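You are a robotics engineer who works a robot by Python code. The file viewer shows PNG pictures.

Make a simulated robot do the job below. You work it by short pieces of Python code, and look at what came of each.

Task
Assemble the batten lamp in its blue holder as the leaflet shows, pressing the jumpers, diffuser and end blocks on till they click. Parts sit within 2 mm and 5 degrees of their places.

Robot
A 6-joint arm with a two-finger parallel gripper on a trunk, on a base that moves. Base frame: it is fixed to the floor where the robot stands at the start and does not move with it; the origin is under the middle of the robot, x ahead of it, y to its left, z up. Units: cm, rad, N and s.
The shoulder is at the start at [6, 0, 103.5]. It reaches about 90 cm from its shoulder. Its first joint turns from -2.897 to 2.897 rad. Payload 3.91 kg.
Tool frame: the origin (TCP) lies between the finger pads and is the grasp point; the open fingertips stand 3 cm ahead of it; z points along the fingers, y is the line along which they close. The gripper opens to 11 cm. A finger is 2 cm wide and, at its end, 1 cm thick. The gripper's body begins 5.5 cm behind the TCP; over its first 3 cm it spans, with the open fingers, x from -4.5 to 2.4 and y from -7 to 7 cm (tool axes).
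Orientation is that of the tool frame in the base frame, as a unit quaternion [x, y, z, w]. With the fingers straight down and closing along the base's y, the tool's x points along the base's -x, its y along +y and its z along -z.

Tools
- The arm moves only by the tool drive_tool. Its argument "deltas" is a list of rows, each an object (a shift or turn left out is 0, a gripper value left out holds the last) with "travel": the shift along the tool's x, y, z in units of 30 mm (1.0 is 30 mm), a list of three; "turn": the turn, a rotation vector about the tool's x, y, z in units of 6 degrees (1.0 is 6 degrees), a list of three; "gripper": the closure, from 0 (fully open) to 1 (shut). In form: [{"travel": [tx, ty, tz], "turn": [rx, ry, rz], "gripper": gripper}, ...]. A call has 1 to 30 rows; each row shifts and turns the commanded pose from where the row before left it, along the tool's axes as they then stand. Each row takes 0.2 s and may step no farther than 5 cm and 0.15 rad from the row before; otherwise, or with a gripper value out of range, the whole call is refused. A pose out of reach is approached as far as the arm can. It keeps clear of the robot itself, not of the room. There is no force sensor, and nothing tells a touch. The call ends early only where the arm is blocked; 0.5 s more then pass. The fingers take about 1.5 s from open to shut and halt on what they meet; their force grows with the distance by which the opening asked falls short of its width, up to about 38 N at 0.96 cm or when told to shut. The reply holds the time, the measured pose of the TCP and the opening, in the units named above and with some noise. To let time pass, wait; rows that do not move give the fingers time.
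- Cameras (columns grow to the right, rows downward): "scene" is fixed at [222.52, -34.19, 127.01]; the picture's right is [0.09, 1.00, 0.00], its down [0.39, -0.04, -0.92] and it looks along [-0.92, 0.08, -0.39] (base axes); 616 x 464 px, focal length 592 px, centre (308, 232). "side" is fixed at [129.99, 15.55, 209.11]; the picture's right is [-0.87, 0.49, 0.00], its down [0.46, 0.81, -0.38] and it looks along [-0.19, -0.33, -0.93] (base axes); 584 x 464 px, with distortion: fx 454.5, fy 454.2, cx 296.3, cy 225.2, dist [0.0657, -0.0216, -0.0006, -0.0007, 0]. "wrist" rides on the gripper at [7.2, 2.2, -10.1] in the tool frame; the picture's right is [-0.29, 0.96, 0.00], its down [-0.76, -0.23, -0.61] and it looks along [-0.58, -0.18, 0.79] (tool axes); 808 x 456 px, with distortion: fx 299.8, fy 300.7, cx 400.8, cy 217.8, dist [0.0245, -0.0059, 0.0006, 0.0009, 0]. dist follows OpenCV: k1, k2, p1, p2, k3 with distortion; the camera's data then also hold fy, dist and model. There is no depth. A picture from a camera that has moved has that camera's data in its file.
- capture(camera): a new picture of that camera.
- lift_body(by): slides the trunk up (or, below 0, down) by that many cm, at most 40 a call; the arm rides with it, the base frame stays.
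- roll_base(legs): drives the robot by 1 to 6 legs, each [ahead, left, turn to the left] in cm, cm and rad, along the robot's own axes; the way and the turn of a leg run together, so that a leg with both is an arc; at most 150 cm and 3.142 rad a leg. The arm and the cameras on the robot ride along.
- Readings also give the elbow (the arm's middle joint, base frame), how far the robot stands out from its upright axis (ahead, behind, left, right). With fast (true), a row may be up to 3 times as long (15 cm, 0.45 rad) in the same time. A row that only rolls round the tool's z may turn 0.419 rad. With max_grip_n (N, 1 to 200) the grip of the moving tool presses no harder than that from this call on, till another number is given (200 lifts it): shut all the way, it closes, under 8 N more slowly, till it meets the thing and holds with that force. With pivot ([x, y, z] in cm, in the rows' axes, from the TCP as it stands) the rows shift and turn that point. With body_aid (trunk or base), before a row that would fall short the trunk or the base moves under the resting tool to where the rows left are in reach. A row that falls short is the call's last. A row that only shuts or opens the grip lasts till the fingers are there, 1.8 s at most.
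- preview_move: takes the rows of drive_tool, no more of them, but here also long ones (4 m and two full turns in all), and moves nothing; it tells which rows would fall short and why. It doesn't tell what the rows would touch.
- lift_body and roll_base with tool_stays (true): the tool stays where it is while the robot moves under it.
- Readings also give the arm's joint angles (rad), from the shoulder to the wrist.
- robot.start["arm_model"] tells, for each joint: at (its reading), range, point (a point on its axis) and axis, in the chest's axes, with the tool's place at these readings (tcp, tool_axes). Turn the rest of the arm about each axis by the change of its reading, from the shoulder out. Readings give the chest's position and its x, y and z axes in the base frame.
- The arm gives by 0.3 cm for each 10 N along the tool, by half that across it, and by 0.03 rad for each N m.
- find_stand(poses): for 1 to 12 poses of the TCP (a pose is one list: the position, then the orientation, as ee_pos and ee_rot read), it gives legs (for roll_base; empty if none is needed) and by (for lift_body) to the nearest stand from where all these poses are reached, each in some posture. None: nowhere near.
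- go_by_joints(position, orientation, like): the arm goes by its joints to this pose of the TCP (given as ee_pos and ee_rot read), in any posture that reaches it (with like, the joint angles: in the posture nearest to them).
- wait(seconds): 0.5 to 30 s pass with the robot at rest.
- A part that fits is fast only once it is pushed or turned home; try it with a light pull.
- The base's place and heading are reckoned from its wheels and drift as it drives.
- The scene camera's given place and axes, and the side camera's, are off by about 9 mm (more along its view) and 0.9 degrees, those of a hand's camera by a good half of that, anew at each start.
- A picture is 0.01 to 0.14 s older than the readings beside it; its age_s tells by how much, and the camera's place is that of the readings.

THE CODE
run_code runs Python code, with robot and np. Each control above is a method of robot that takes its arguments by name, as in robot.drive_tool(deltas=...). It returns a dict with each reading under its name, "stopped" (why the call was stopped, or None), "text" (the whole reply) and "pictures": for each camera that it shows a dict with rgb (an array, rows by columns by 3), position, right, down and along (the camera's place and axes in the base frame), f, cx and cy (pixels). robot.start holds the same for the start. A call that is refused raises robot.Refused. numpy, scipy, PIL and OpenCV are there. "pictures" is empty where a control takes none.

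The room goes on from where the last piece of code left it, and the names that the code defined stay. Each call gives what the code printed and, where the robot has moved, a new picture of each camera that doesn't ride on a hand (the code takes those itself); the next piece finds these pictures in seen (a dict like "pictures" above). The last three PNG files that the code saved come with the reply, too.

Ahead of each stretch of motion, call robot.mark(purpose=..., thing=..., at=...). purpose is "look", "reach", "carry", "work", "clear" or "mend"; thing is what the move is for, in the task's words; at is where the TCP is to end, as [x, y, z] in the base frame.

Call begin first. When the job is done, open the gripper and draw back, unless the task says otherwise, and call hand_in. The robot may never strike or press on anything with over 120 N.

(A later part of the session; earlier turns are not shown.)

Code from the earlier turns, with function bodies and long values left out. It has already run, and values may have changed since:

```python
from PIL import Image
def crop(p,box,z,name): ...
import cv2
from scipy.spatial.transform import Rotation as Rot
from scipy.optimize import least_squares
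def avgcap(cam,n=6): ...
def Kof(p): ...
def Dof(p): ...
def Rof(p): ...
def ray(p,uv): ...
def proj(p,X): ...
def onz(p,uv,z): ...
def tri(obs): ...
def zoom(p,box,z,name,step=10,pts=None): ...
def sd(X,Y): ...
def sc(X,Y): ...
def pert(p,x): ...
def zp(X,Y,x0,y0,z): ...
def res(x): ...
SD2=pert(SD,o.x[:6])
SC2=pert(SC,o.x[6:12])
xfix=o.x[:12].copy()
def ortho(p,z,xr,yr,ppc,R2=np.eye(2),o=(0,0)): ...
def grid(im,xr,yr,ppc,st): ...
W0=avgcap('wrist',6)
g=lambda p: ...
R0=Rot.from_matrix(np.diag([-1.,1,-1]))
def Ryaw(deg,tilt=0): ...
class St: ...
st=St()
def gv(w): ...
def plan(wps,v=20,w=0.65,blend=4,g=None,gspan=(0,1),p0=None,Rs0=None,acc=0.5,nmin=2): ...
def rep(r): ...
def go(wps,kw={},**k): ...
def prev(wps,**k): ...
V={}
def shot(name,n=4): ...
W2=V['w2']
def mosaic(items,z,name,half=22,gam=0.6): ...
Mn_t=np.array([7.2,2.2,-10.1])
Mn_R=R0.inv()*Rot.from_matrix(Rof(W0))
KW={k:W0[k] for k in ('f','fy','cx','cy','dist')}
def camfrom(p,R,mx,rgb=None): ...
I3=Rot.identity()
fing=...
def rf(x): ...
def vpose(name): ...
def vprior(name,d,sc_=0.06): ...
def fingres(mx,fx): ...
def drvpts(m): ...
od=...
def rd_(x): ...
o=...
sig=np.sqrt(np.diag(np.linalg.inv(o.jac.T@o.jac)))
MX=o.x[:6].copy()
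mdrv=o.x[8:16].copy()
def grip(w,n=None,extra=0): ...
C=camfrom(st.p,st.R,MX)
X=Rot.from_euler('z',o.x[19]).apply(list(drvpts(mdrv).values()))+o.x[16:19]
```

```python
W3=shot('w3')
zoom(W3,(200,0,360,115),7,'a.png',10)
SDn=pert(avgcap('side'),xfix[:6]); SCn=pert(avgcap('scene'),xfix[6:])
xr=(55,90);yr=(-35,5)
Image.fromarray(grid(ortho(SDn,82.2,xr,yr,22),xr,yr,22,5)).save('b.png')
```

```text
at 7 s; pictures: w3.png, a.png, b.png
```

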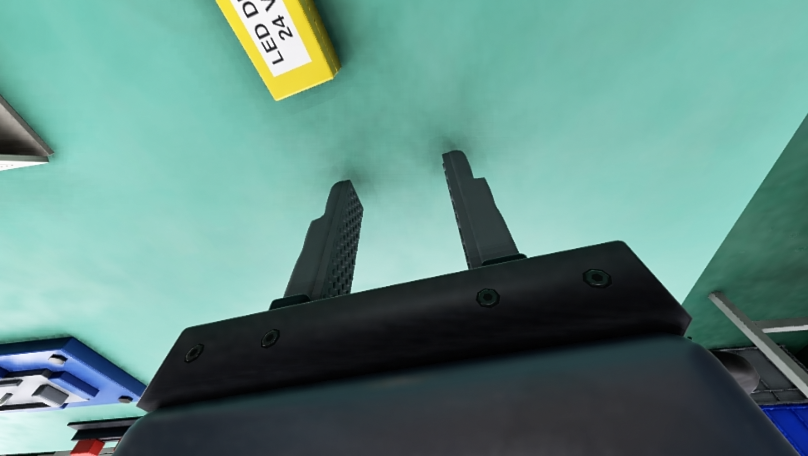

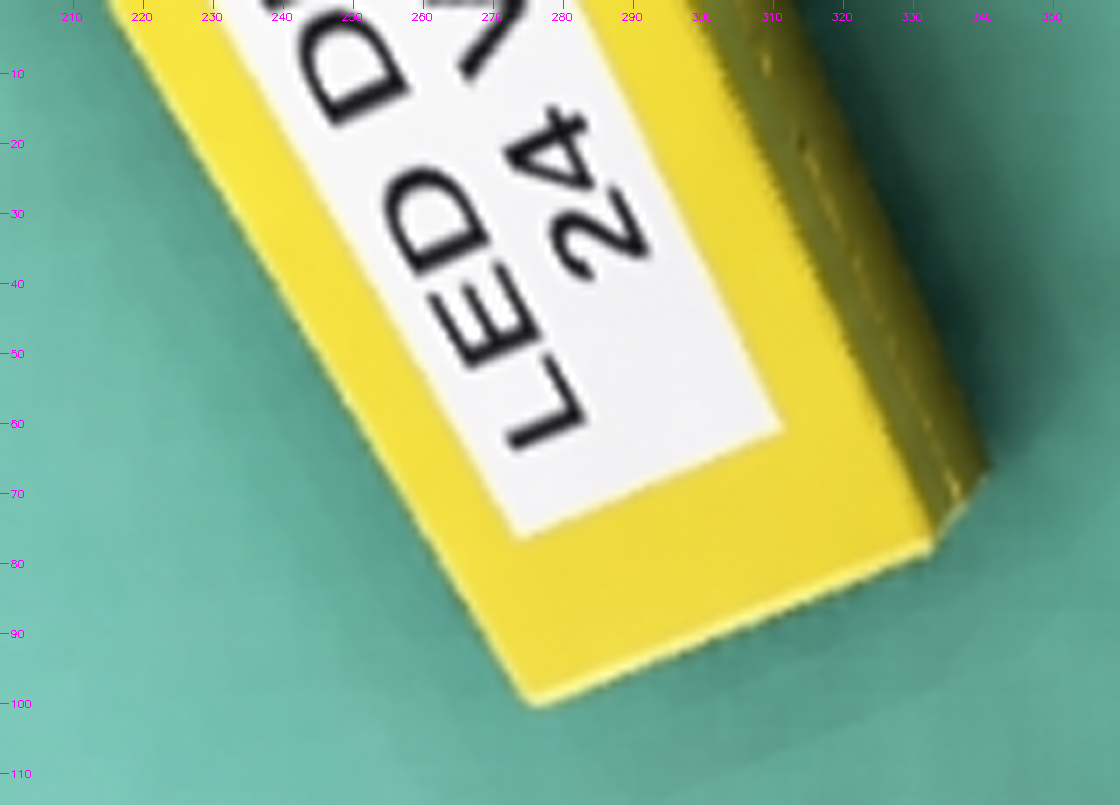

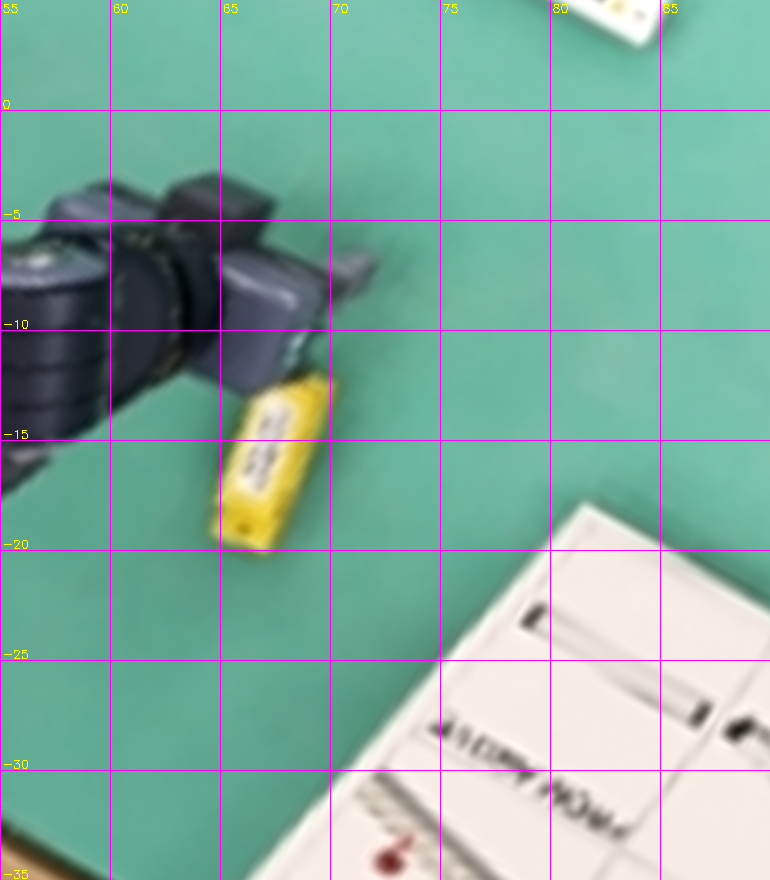

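```python
C=camfrom(st.p,st.R,MX); z_=lambda X,Y:zp(X,Y,200,0,7)
Q=onz(C,[z_(533,712),z_(936,552),z_(108,0),z_(684,0),z_(520,542),z_(787,429),z_(213,0),z_(577,0)],81.9); print(Q)
ang=lambda d:np.degrees(np.arctan2(d[1],d[0]))
print(ang(Q[0]-Q[2]),ang(Q[1]-Q[3]),ang(Q[4]-Q[6]),ang(Q[5]-Q[7]),np.linalg.norm(Q[0]-Q[1]))
yaw=np.mean([ang(Q[0]-Q[2]),ang(Q[1]-Q[3]),ang(Q[4]-Q[6]),ang(Q[5]-Q[7])])
e=np.array([np.cos(np.radians(yaw)),np.sin(np.radians(yaw)),0]); cen=(Q[0]+Q[1])/2-e*3.07; print(yaw,cen)
robot.mark(purpose='mend',thing='driver',at=[cen[0],cen[1],83.9])
r=go([((68.5,-6.8,86.6),Ryaw(68)),((cen[0],cen[1],86.6),Ryaw(yaw))],v=14,blend=2,g=gv(5.4),gspan=(0,0.5))
shot('w4')
```

```text
[[ 69.552 -12.748  81.9  ]
 [ 67.185 -11.88   81.9  ]
 [ 68.397 -15.935  81.9  ]
 [ 66.323 -14.247  81.9  ]
 [ 68.869 -13.326  81.9  ]
 [ 67.344 -12.776  81.9  ]
 [ 68.02  -15.629  81.9  ]
 [ 66.709 -14.562  81.9  ]]
70.08180904281076 69.99719965384172 69.75047844265522 70.45294595469588 2.52121381874079
70.07060827350088 [ 67.322 -15.2    81.9  ]
t 8.7 ee [67.27, -15.21, 86.51] err [-0.052 -0.01  -0.09 ] rerr(mrad) [ 0.   0.  -0.4] gap 5.32 stopped None q [0.246, 1.159, 0.0, 0.737, 0.0, 1.244, -1.468]
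at 9 s; pictures: scene, side, w4.png
```

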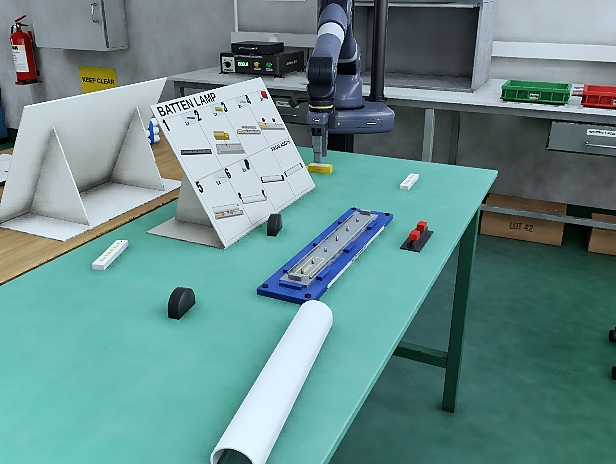

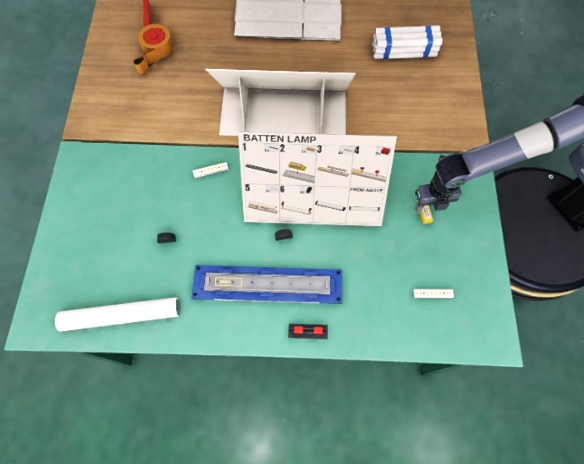

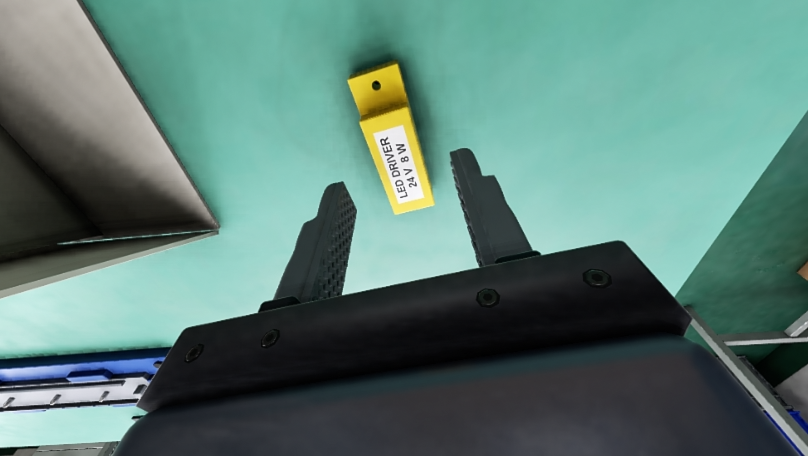

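```python
C=camfrom(st.p,st.R,MX)
X=Rot.from_euler('z',yaw+180,degrees=True).apply(list(drvpts(mdrv).values()))+[cen[0],cen[1],79.93]
zoom(V['w4'],(330,50,450,230),6,'a.png',10,proj(C,X))
r=go([((cen[0],cen[1],83.95),None)],v=8,g=gv(4.6))
shot('w5')
```

```text
t 10.0 ee [67.25, -15.35, 84.04] err [-0.072 -0.15   0.09 ] rerr(mrad) [-0.7  4.4 -0.4] gap 4.61 stopped None q [0.244, 1.201, 0.0, 0.74, -0.002, 1.203, -1.466]
at 10 s; pictures: scene, side, a.png, w5.png
```

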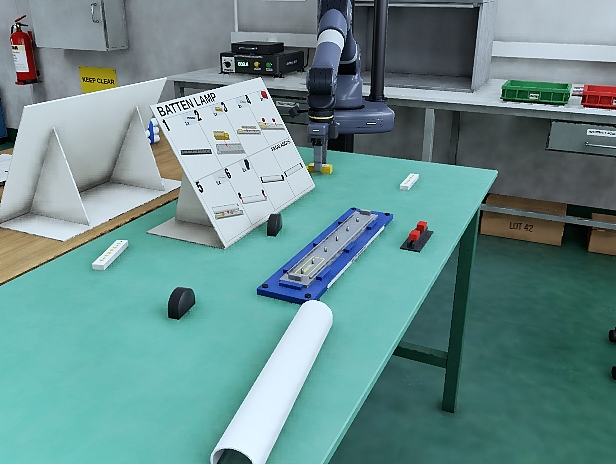

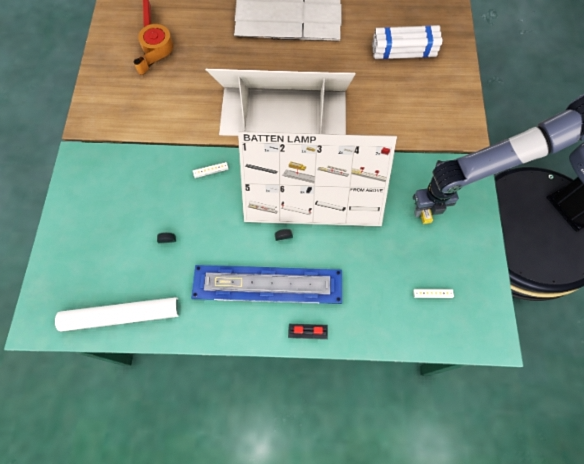

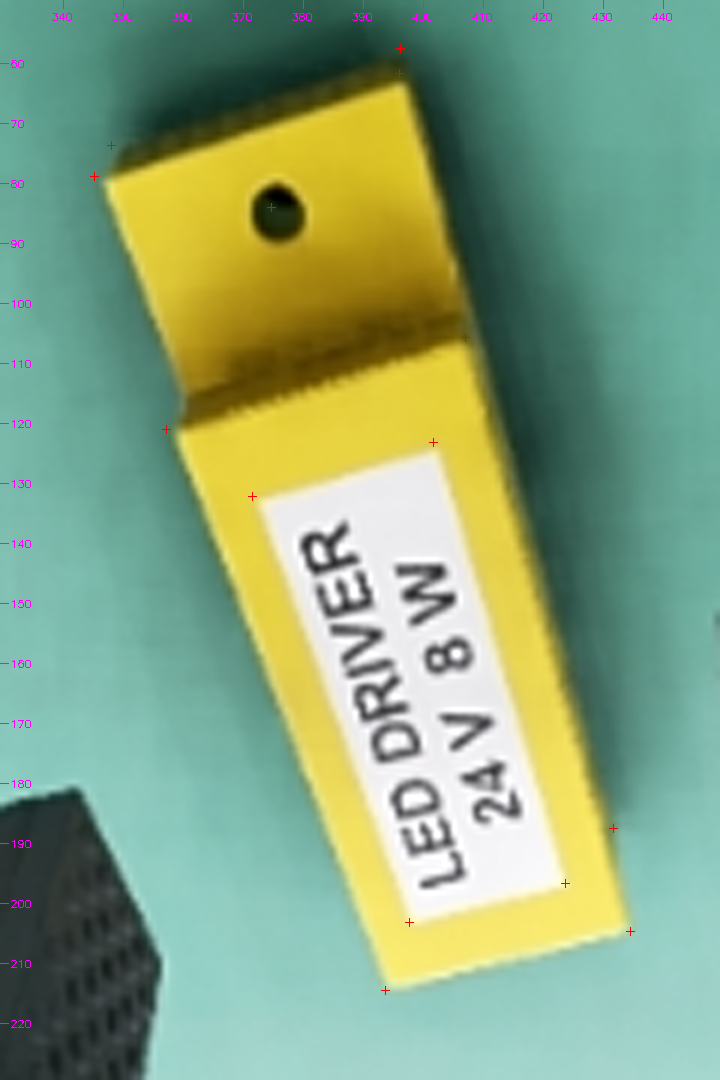

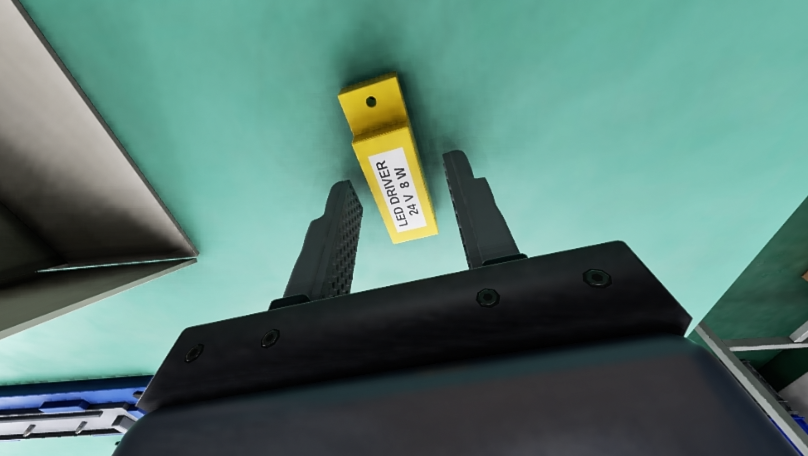

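```python
robot.mark(purpose='reach',thing='driver',at=st.p.tolist())
r=grip(0,25)
shot('w6')
zoom(V['w6'],(320,60,470,260),5.5,'a.png',10)
zoom(V['w5'],(320,60,470,260),5.5,'b.png',10)
```

```text
t 11.4 ee [67.27, -15.3, 84.08] err [-0.052 -0.1    0.13 ] rerr(mrad) [-2.3  3.3 -0.4] gap 2.54 stopped None q [0.243, 1.199, 0.0, 0.742, -0.002, 1.201, -1.464]
at 11 s; pictures: scene, side, w6.png, a.png, b.png
```

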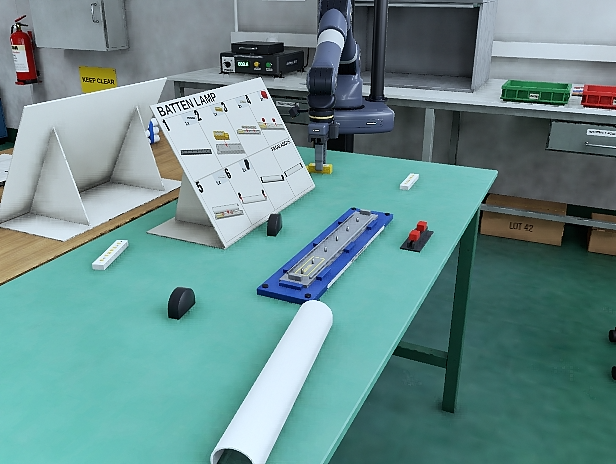

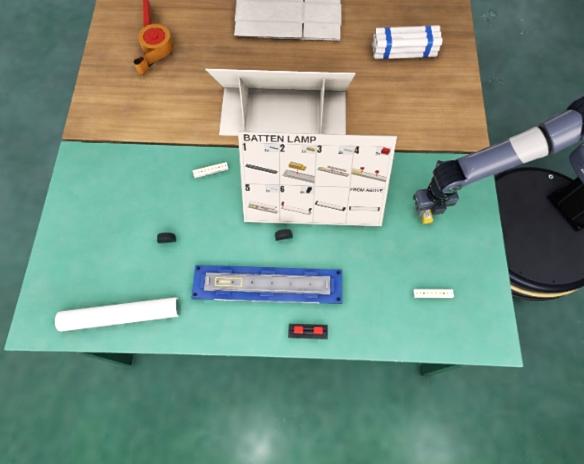

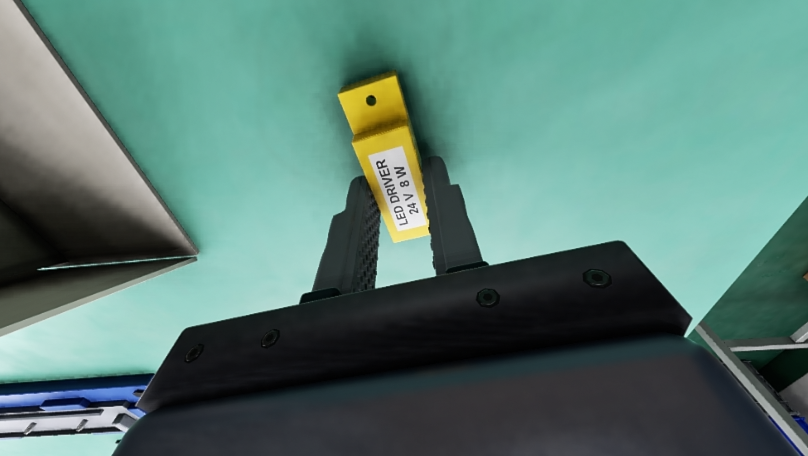

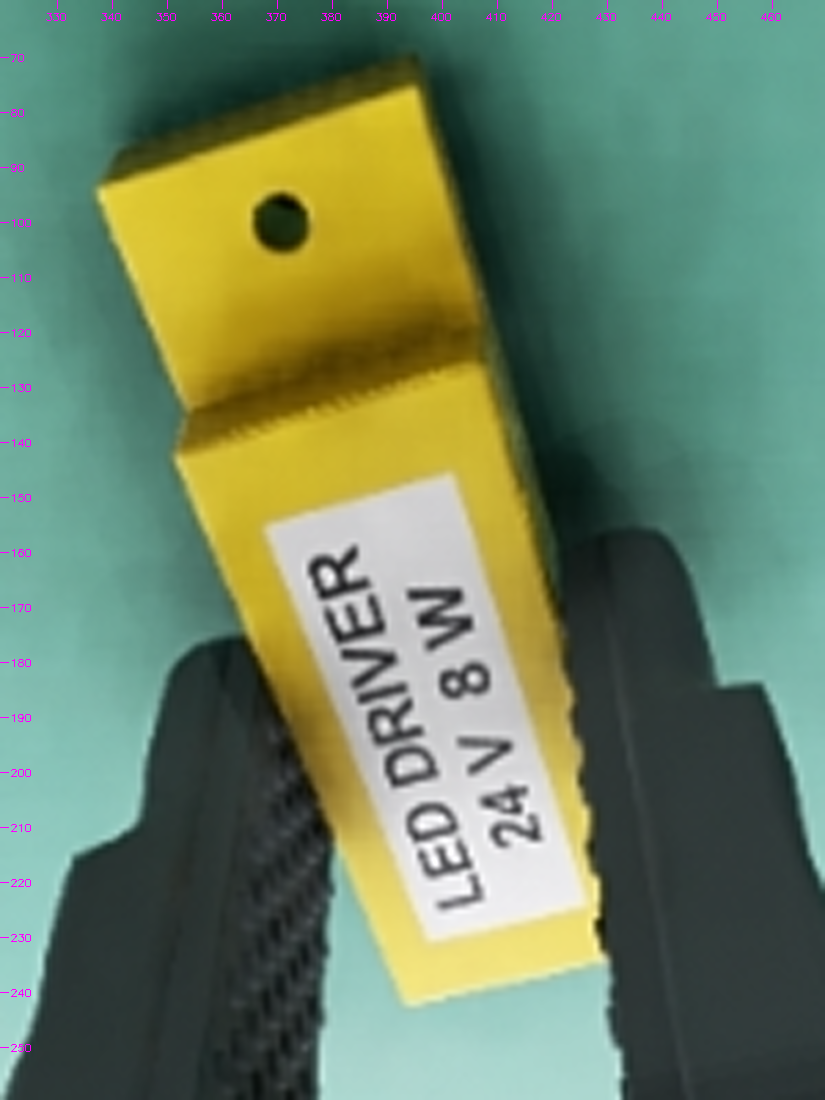

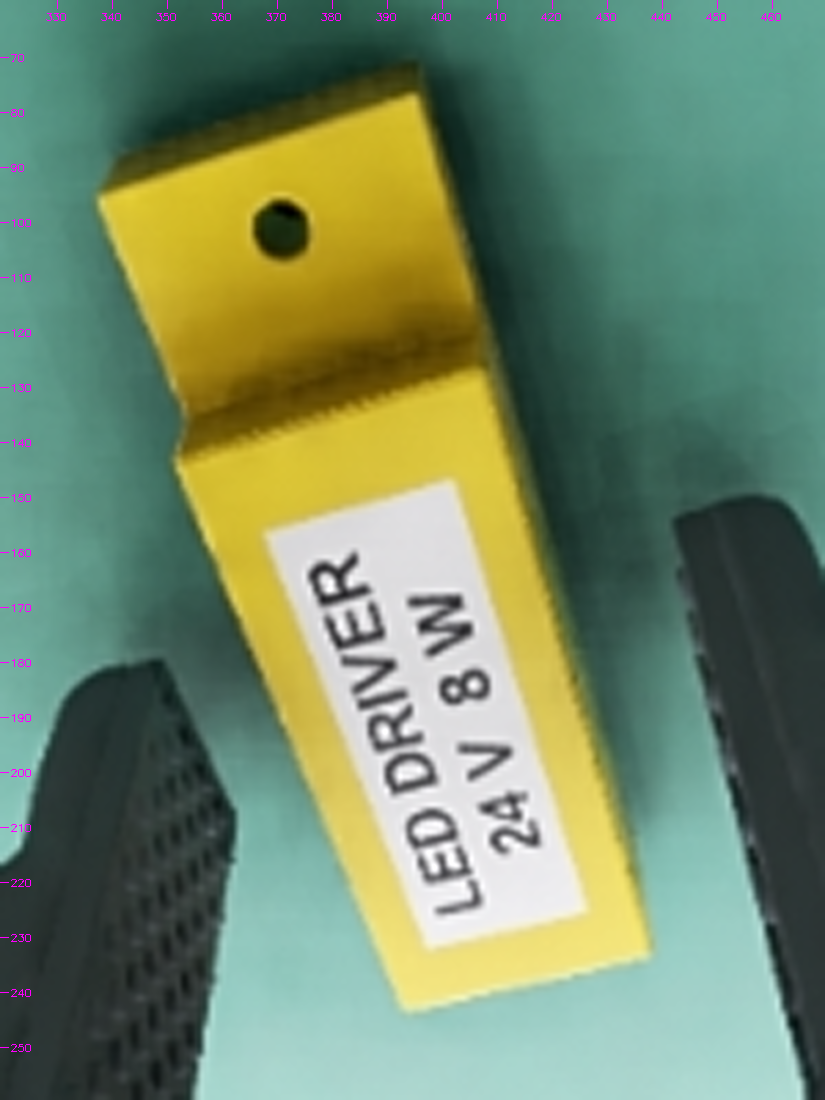

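```python
def cam(name,mx=None):
    p=V[name]; cp,cR,p1,p2,R1,R2=vpose(name)
    w=np.array([1/.06**2,1/.09**2,1/.12**2]); P=(cp*w[0]+p1*w[1]+p2*w[2])/w.sum()
    R=Rot.concatenate([cR,R1,R2]).mean()
    return camfrom(P,R,MX if mx is None else mx,p['rgb'])
def gm(im,k=0.6): return (255*(im/255.)**k).astype(np.uint8)
xr=(60,85);yr=(15,40)
A=[grid(gm(ortho(p,0,xr,yr,16)),xr,yr,16,5) for p in (cam('w0'),cam('w2'),cam('w3'),SC2,SD2,cam('w1'))]
Image.fromarray(np.vstack([np.hstack(A[:3]),np.hstack(A[3:])])).save('a.png')
xr=(50,75);yr=(78,103)
A=[grid(gm(ortho(p,2.5,xr,yr,16)),xr,yr,16,5) for p in (cam('w0'),cam('w1'),SC2)]
Image.fromarray(np.hstack(A)).save('b.png')
xr=(-40,40);yr=(-40,40)
A=[]
for z in (10,20,30):
    im=grid(gm(ortho(SD2,z,xr,yr,6)),xr,yr,6,10); cv2.circle(im,(240,240),int(29.6*6),(255,0,0),1); A.append(im)
Image.fromarray(np.hstack(A)).save('c.png')
```

```text
at 11 s; pictures: a.png, b.png, c.png
```

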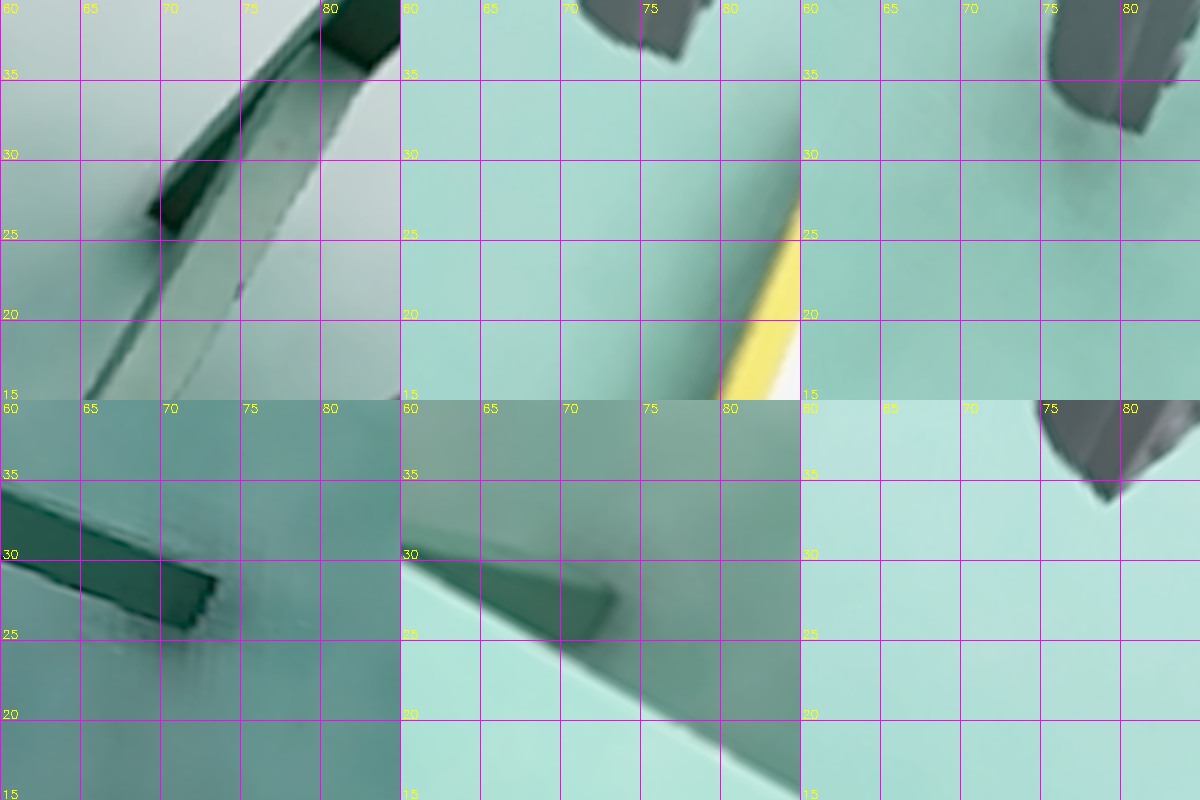

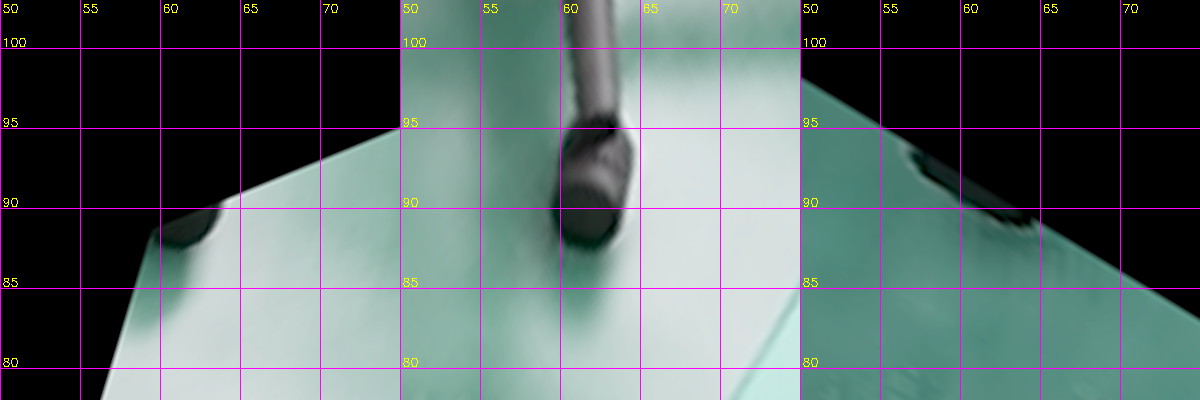

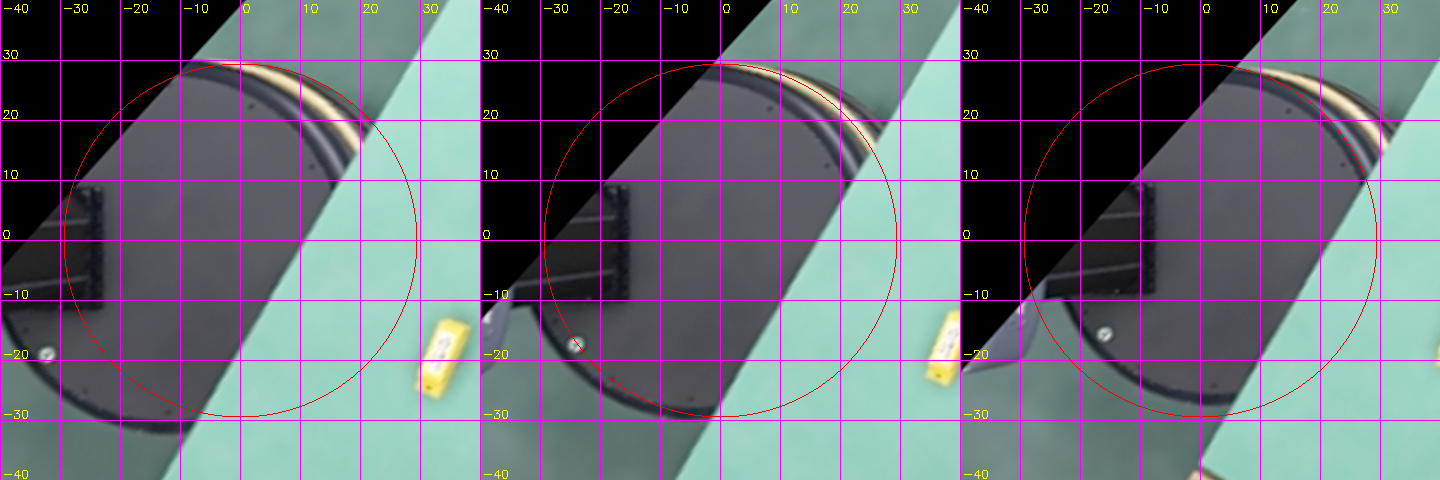

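```python
xr=(-100,260);yr=(-20,280)
for n,f in (('w2','a.png'),('w5','b.png')):
    Image.fromarray(grid(gm(ortho(cam(n),0,xr,yr,3)),xr,yr,3,50)).save(f)
Image.fromarray(np.hstack([zoom(gm(V[n]['rgb']),(660,180,808,456),3,'tmp.jpg',20) for n in ('w1','w2','w5')])).save('c.png')
```

```text
at 11 s; pictures: a.png, b.png, c.png
```

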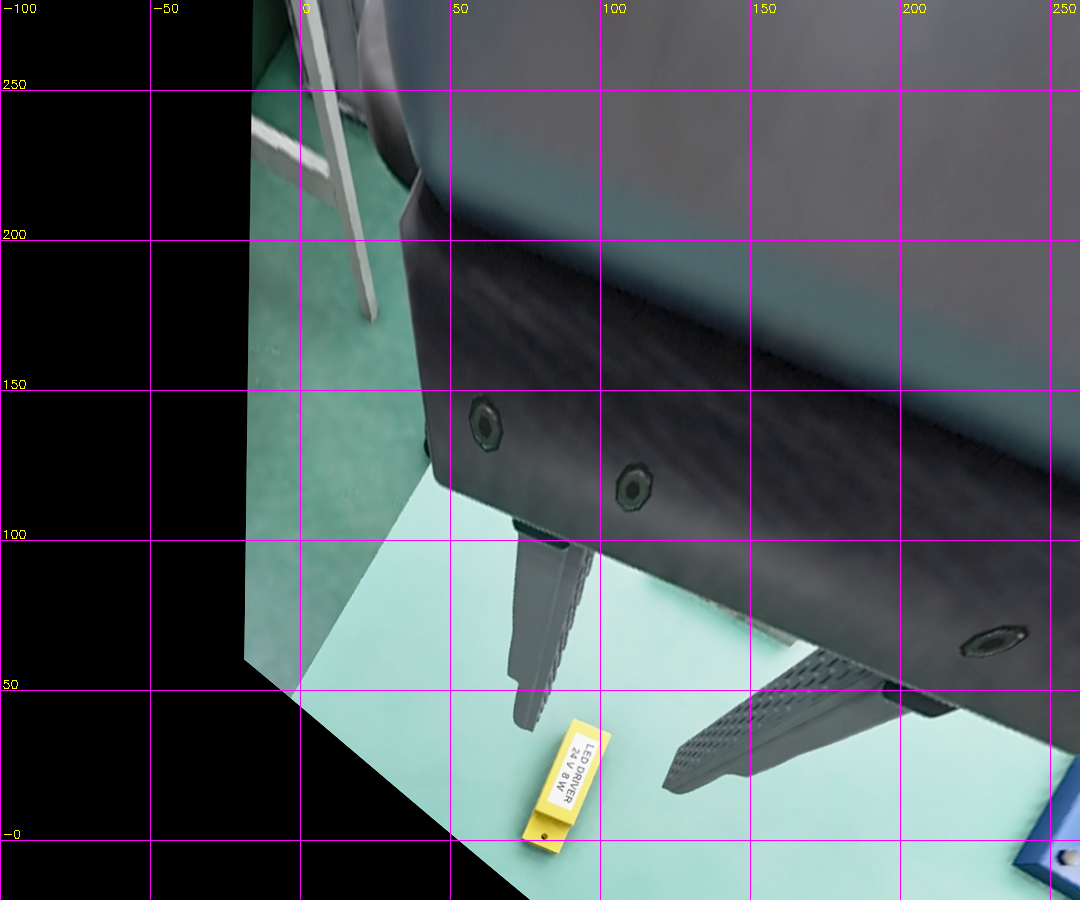

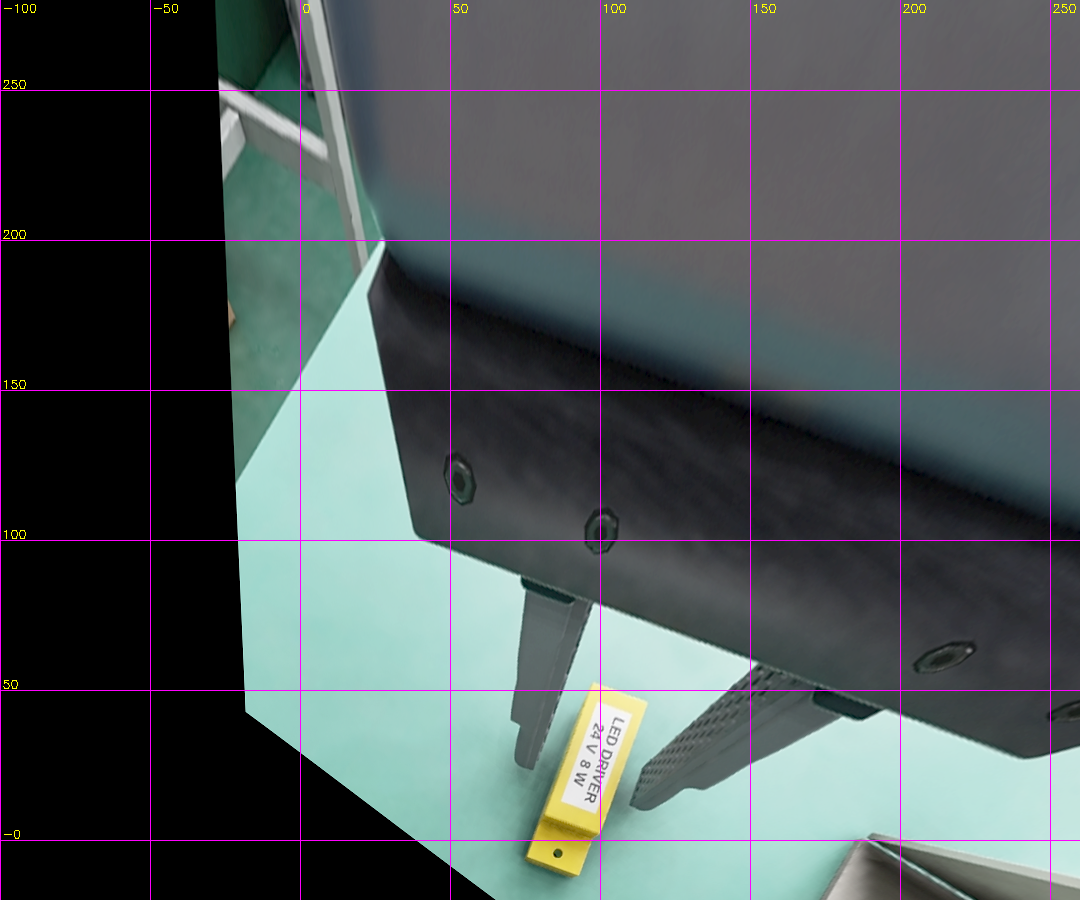

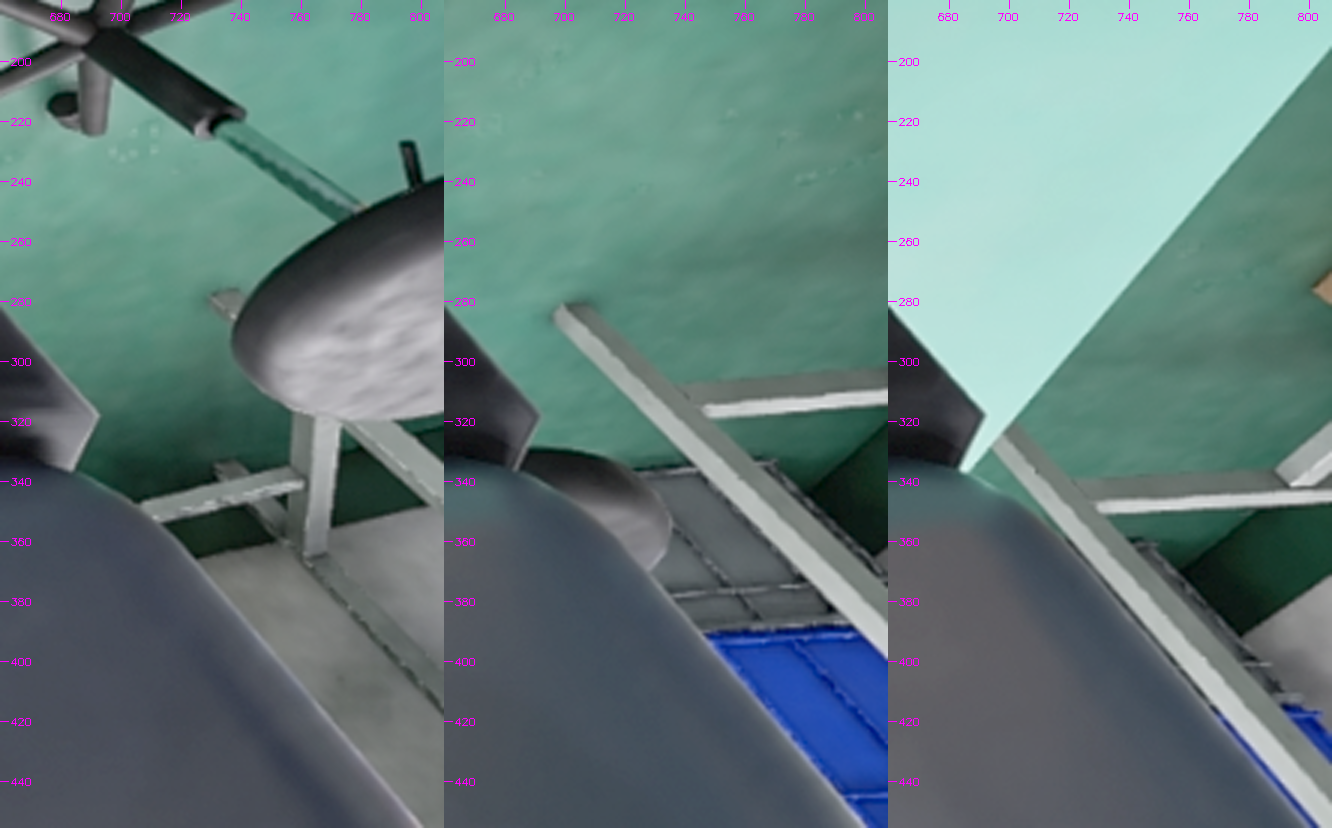

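```python
st.base=np.array([-0.07,-0.21,-0.001])
def resync(r):
    st.p=np.array(r['ee_pos'],float); st.R=Rot.from_quat(r['ee_rot']); rep(r)
def se2log(b0,b1):
    th=b1[2]-b0[2]; c,s_=np.cos(b0[2]),np.sin(b0[2]); d=np.array([[c,s_],[-s_,c]])@(np.array(b1[:2])-b0[:2])
    if abs(th)<1e-6: return [d[0],d[1],0.]
    A=np.array([[np.sin(th),-(1-np.cos(th))],[1-np.cos(th),np.sin(th)]])/th
    v=np.linalg.solve(A,d); return [float(v[0]),float(v[1]),float(th)]
def roll(targets):
    b=st.base.copy(); legs=[]
    for t in targets:
        t=np.array([t[0],t[1],np.radians(t[2])]); legs.append(se2log(b,t)); b=t
    print('legs',np.round(legs,2).tolist())
    r=robot.roll_base(legs=legs); nb=np.array(r['robot x, y, heading'])
    dR=Rot.from_euler('z',nb[2]-st.base[2])
    st.p=dR.apply(st.p-[st.base[0],st.base[1],0])+[nb[0],nb[1],0]; st.R=dR*st.R; st.base=nb
    rep(r); print(r['text']); return r
robot.mark(purpose='carry',thing='driver',at=[130.3,-24.8,85.6])
r=robot.lift_body(by=7); st.p=st.p+[0,0,7]; rep(r)
r=go([((60,-10.5,97),Ryaw(70)),((36,5,100),Ryaw(72))])
print(r['text'])
r=roll([(31.7,54.2,-45)])
shot('g1')
```

```text
t 12.8 ee [67.34, -15.29, 90.83] err [ 0.018 -0.09  -0.12 ] rerr(mrad) [-2.3  3.3 -0.4] gap 2.53 stopped None q [0.243, 1.203, 0.0, 0.742, -0.002, 1.199, -1.464]
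t 16.1 ee [36.04, 4.94, 100.09] err [ 0.04 -0.06  0.09] rerr(mrad) [-3.5  4.9  0.4] gap 2.53 stopped None q [-0.164, 0.314, 0.0, 2.026, -0.003, 0.806, -1.089]
t: 16.1
ee_pos: [36.04, 4.94, 100.09]
ee_rot: [-0.588, 0.809, 0.0, -0.003]
finger_gap: 2.53
joint angles: [-0.164, 0.314, 0.0, 2.026, -0.003, 0.806, -1.089]
elbow: [14.36, 1.47, 145.98]
joints allow a turn about the tool's z of: [4.014, -1.92]
trunk travel left (down, up): [-54.5, 4.5]
robot x, y, heading: [-0.07, -0.21, -0.001]
stands out: [42.1, 29.6, 29.6, 29.6]
chest position: [0.03, 0.07, 110.47]
chest axes: [[1.0, 0.0, -0.0004], [0.0, 1.0, -0.0006], [0.0004, 0.0006, 1.0]]
legs [[8.72, 64.06, -0.78]]
t 19.9 ee [61.37, 32.53, 100.0] err [-0.088 -0.16   0.   ] rerr(mrad) [-1.9 -0.5  0.9] gap 2.53 stopped None q [-0.162, 0.314, 0.0, 2.03, 0.0, 0.796, -1.094]
t: 19.9
ee_pos: [61.37, 32.53, 100.0]
ee_rot: [-0.234, 0.972, -0.001, 0.0]
finger_gap: 2.53
joint angles: [-0.162, 0.314, 0.0, 2.03, 0.0, 0.796, -1.094]
elbow: [43.34, 45.16, 145.99]
trunk travel left (down, up): [-54.6, 4.4]
robot x, y, heading: [32.26, 54.5, -0.786]
stands out: [42.1, 29.6, 29.6, 29.6]
chest position: [32.35, 54.46, 110.61]
chest axes: [[0.7079, -0.7063, -0.0004], [0.7063, 0.7079, -0.0006], [0.0007, 0.0001, 1.0]]
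at 20 s; pictures: scene, side, g1.png
```

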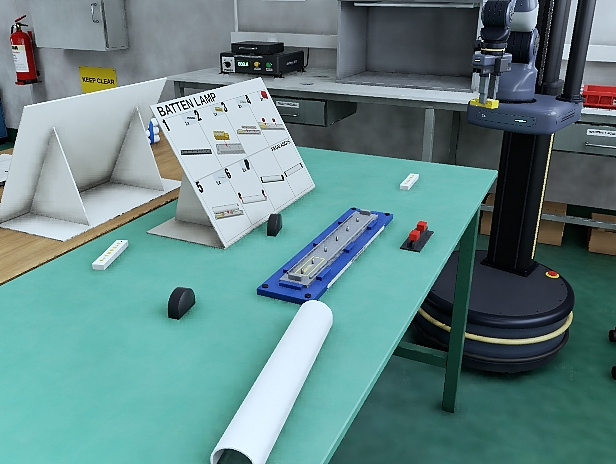

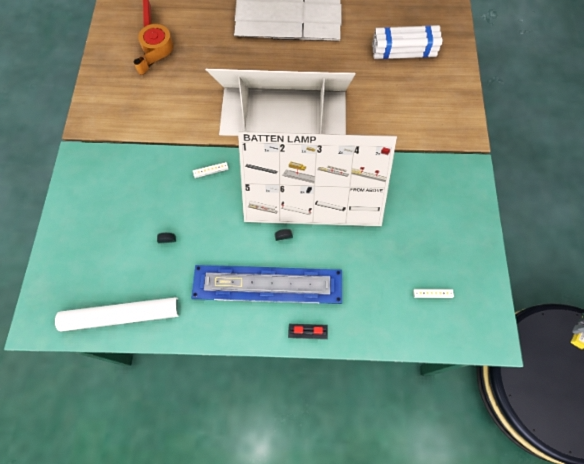

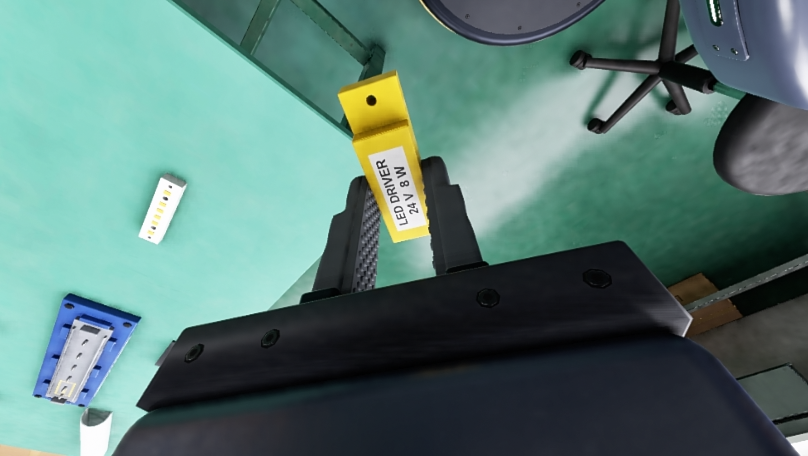

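```python
G=cam('g1')
zoom(gm(G['rgb']),(340,0,620,140),5,'a.png',20)
xr=(20,190);yr=(10,150)
im=grid(gm(ortho(G,0,xr,yr,6)),xr,yr,6,20); Image.fromarray(im).save('b.png')
SCn=pert(avgcap('scene'),xfix[6:])
th=np.linspace(0,2*np.pi,73)
pts=np.vstack([proj(SCn,np.c_[32.3+29.6*np.cos(th),54.5+29.6*np.sin(th),np.full(73,z)]) for z in (0,15)])
zoom(gm(SCn['rgb']),(400,240,616,420),6,'c.png',20,pts)
```

```text
at 20 s; pictures: a.png, b.png, c.png
```

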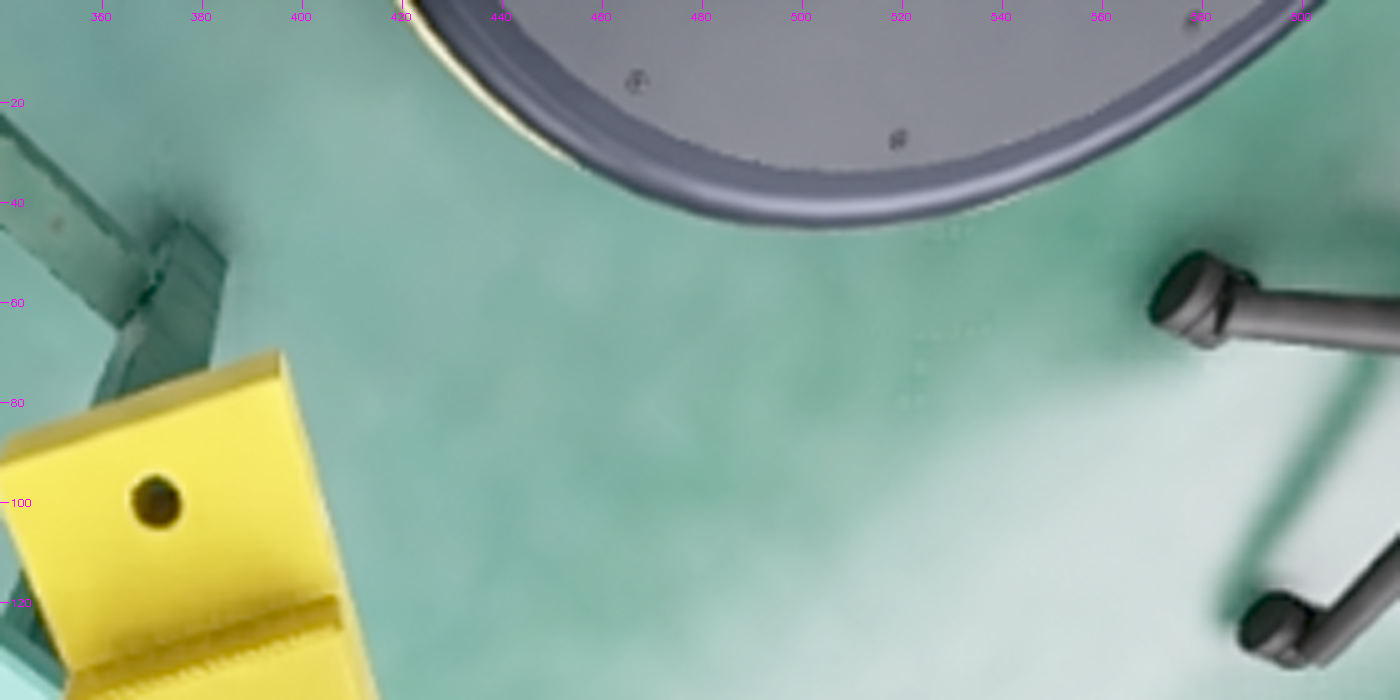

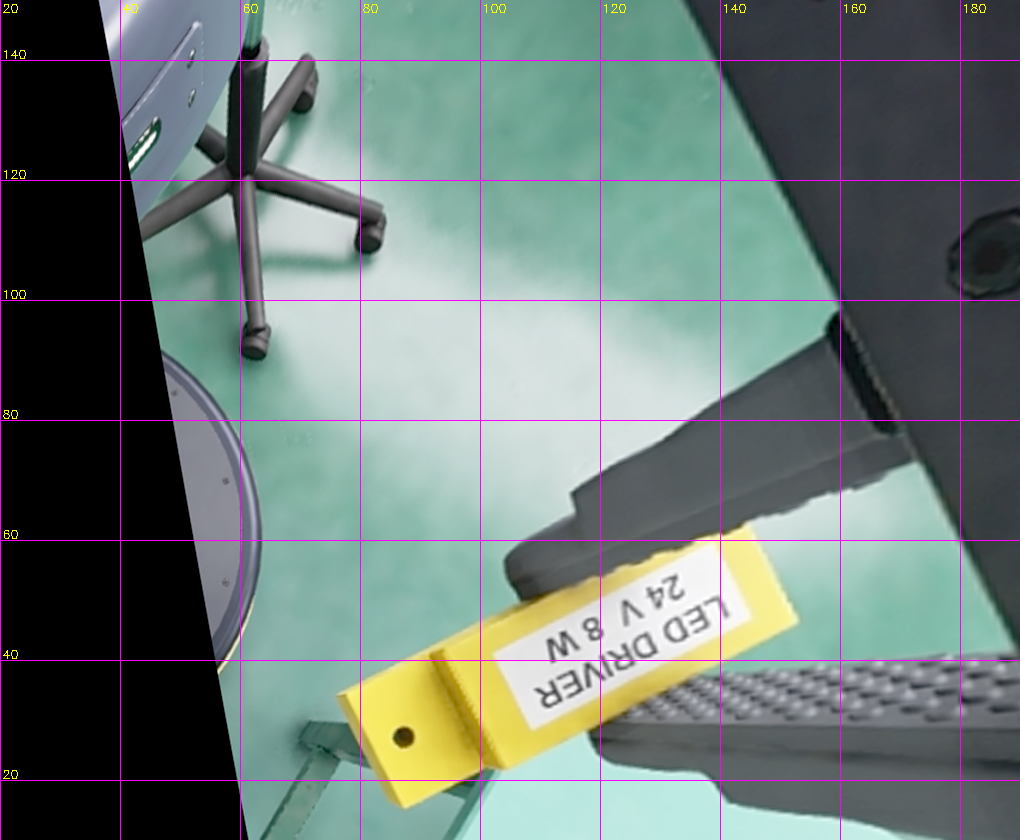

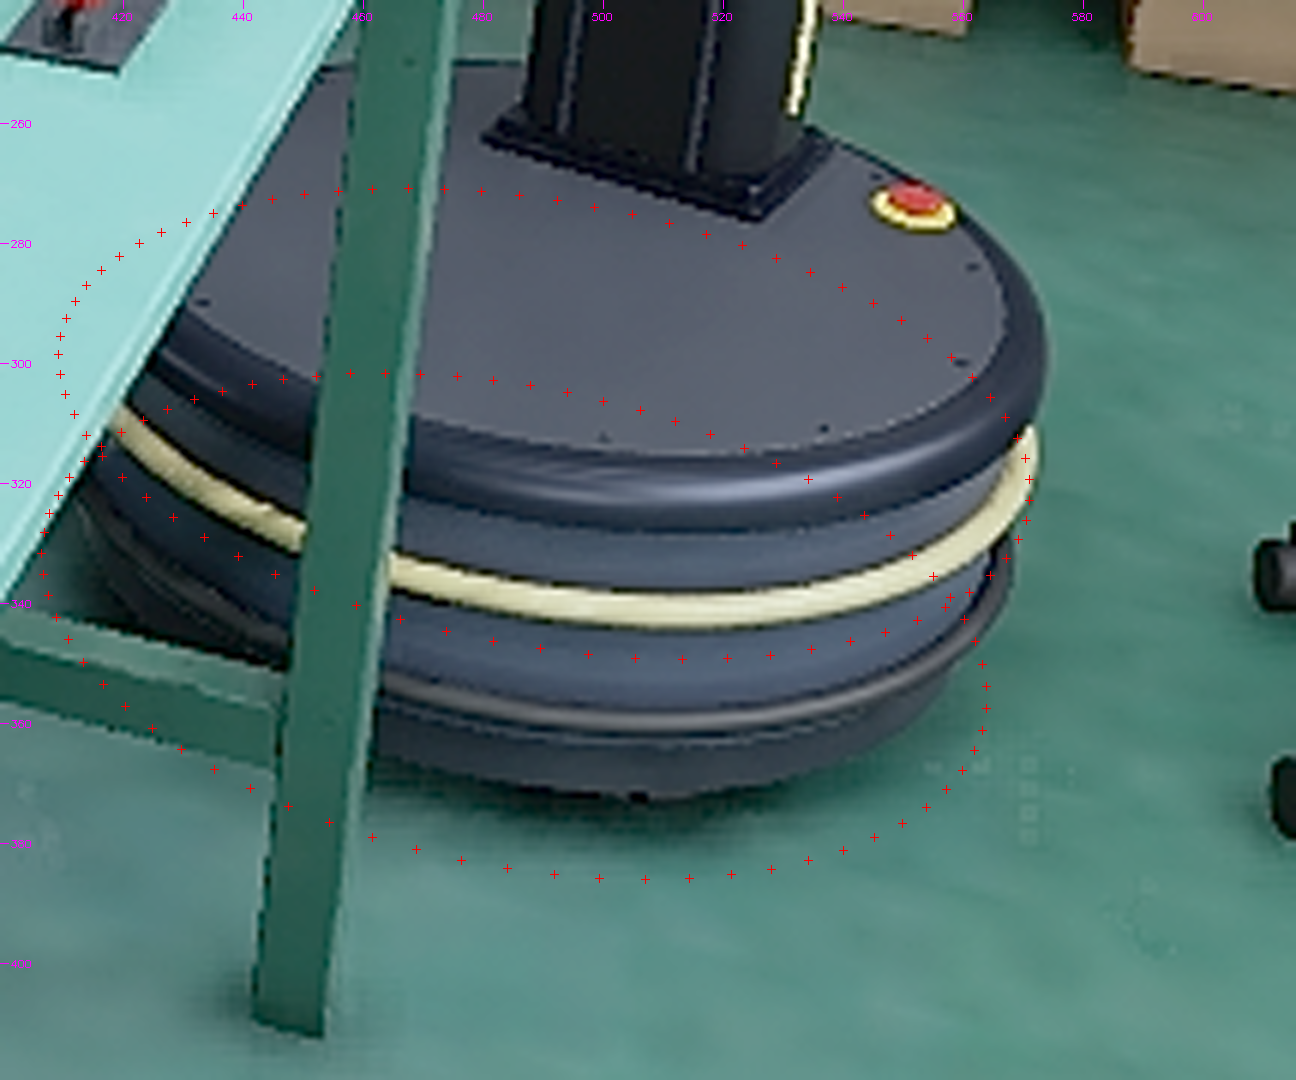

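```python
z_=lambda X,Y:zp(X,Y,340,0,5)
leg=onz(G,z_(229,263),0); print('leg',leg,onz(G,z_(182,220),0))
print('caster',onz(G,z_(1180,285),2.5),onz(G,z_(1153,295),0.3))
rim=[z_(*q) for q in [(600,178),(700,215),(820,231),(950,215),(1100,157),(1200,95),(1325,3)]]
band=[z_(*q) for q in [(393,3),(440,58),(500,115),(560,158)]]
for z in (24,26,28):
    Q=onz(G,rim,z); o=least_squares(lambda x:np.hypot(Q[:,0]-x[0],Q[:,1]-x[1])-x[2],[32,54,29]); print(z,o.x,np.hypot(Q[:,0]-32.3,Q[:,1]-54.5))
Q=onz(G,band,18); print(np.hypot(Q[:,0]-32.3,Q[:,1]-54.5))
```

```text
leg [71.513 30.036  0.   ] [69.676 26.724  0.   ]
caster [61.722 89.994  2.5  ] [62.72 89.78  0.3 ]
24 [31.953 53.986 29.469] [29.239 29.107 29.079 29.022 28.876 28.715 28.938]
26 [32.455 53.457 28.786] [29.17  28.956 28.81  28.613 28.298 28.023 28.099]
28 [32.957 52.928 28.103] [29.107 28.815 28.554 28.221 27.74  27.352 27.28 ]
[29.733 29.599 29.548 29.546]
at 20 s; pictures: none, as the robot has not moved
```

```python
c=np.array([66.55,60.1]); d=(c-st.base[:2]); d/=np.linalg.norm(d); e=c+d*17
robot.mark(purpose='carry',thing='driver',at=[130.3,-24.8,85.6])
r=roll([(e[0],e[1],np.degrees(st.base[2])),(146.3,6.35,-120.65)])
shot('h1')
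```

```text
legs [[30.19, 42.03, 0.0], [68.78, 59.68, -1.32]]
t 27.4 ee [132.54, -26.68, 100.11] err [-0.066  0.278  0.11 ] rerr(mrad) [-1.8  0.8 -1.7] gap 2.53 stopped None q [-0.162, 0.314, 0.0, 2.03, 0.0, 0.796, -1.094]
t: 27.4
ee_pos: [132.54, -26.68, 100.11]
ee_rot: [0.418, 0.909, -0.001, 0.0]
finger_gap: 2.53
joint angles: [-0.162, 0.314, 0.0, 2.03, 0.0, 0.796, -1.094]
elbow: [140.73, -6.25, 145.88]
trunk travel left (down, up): [-54.6, 4.4]
robot x, y, heading: [146.89, 6.57, -2.118]
stands out: [42.1, 29.6, 29.6, 29.6]
chest position: [147.3, 6.59, 110.58]
chest axes: [[-0.5219, -0.853, -0.0002], [0.853, -0.5219, -0.0005], [0.0003, -0.0004, 1.0]]
cut short: leg 2
at 27 s; pictures: scene, side, h1.png
```

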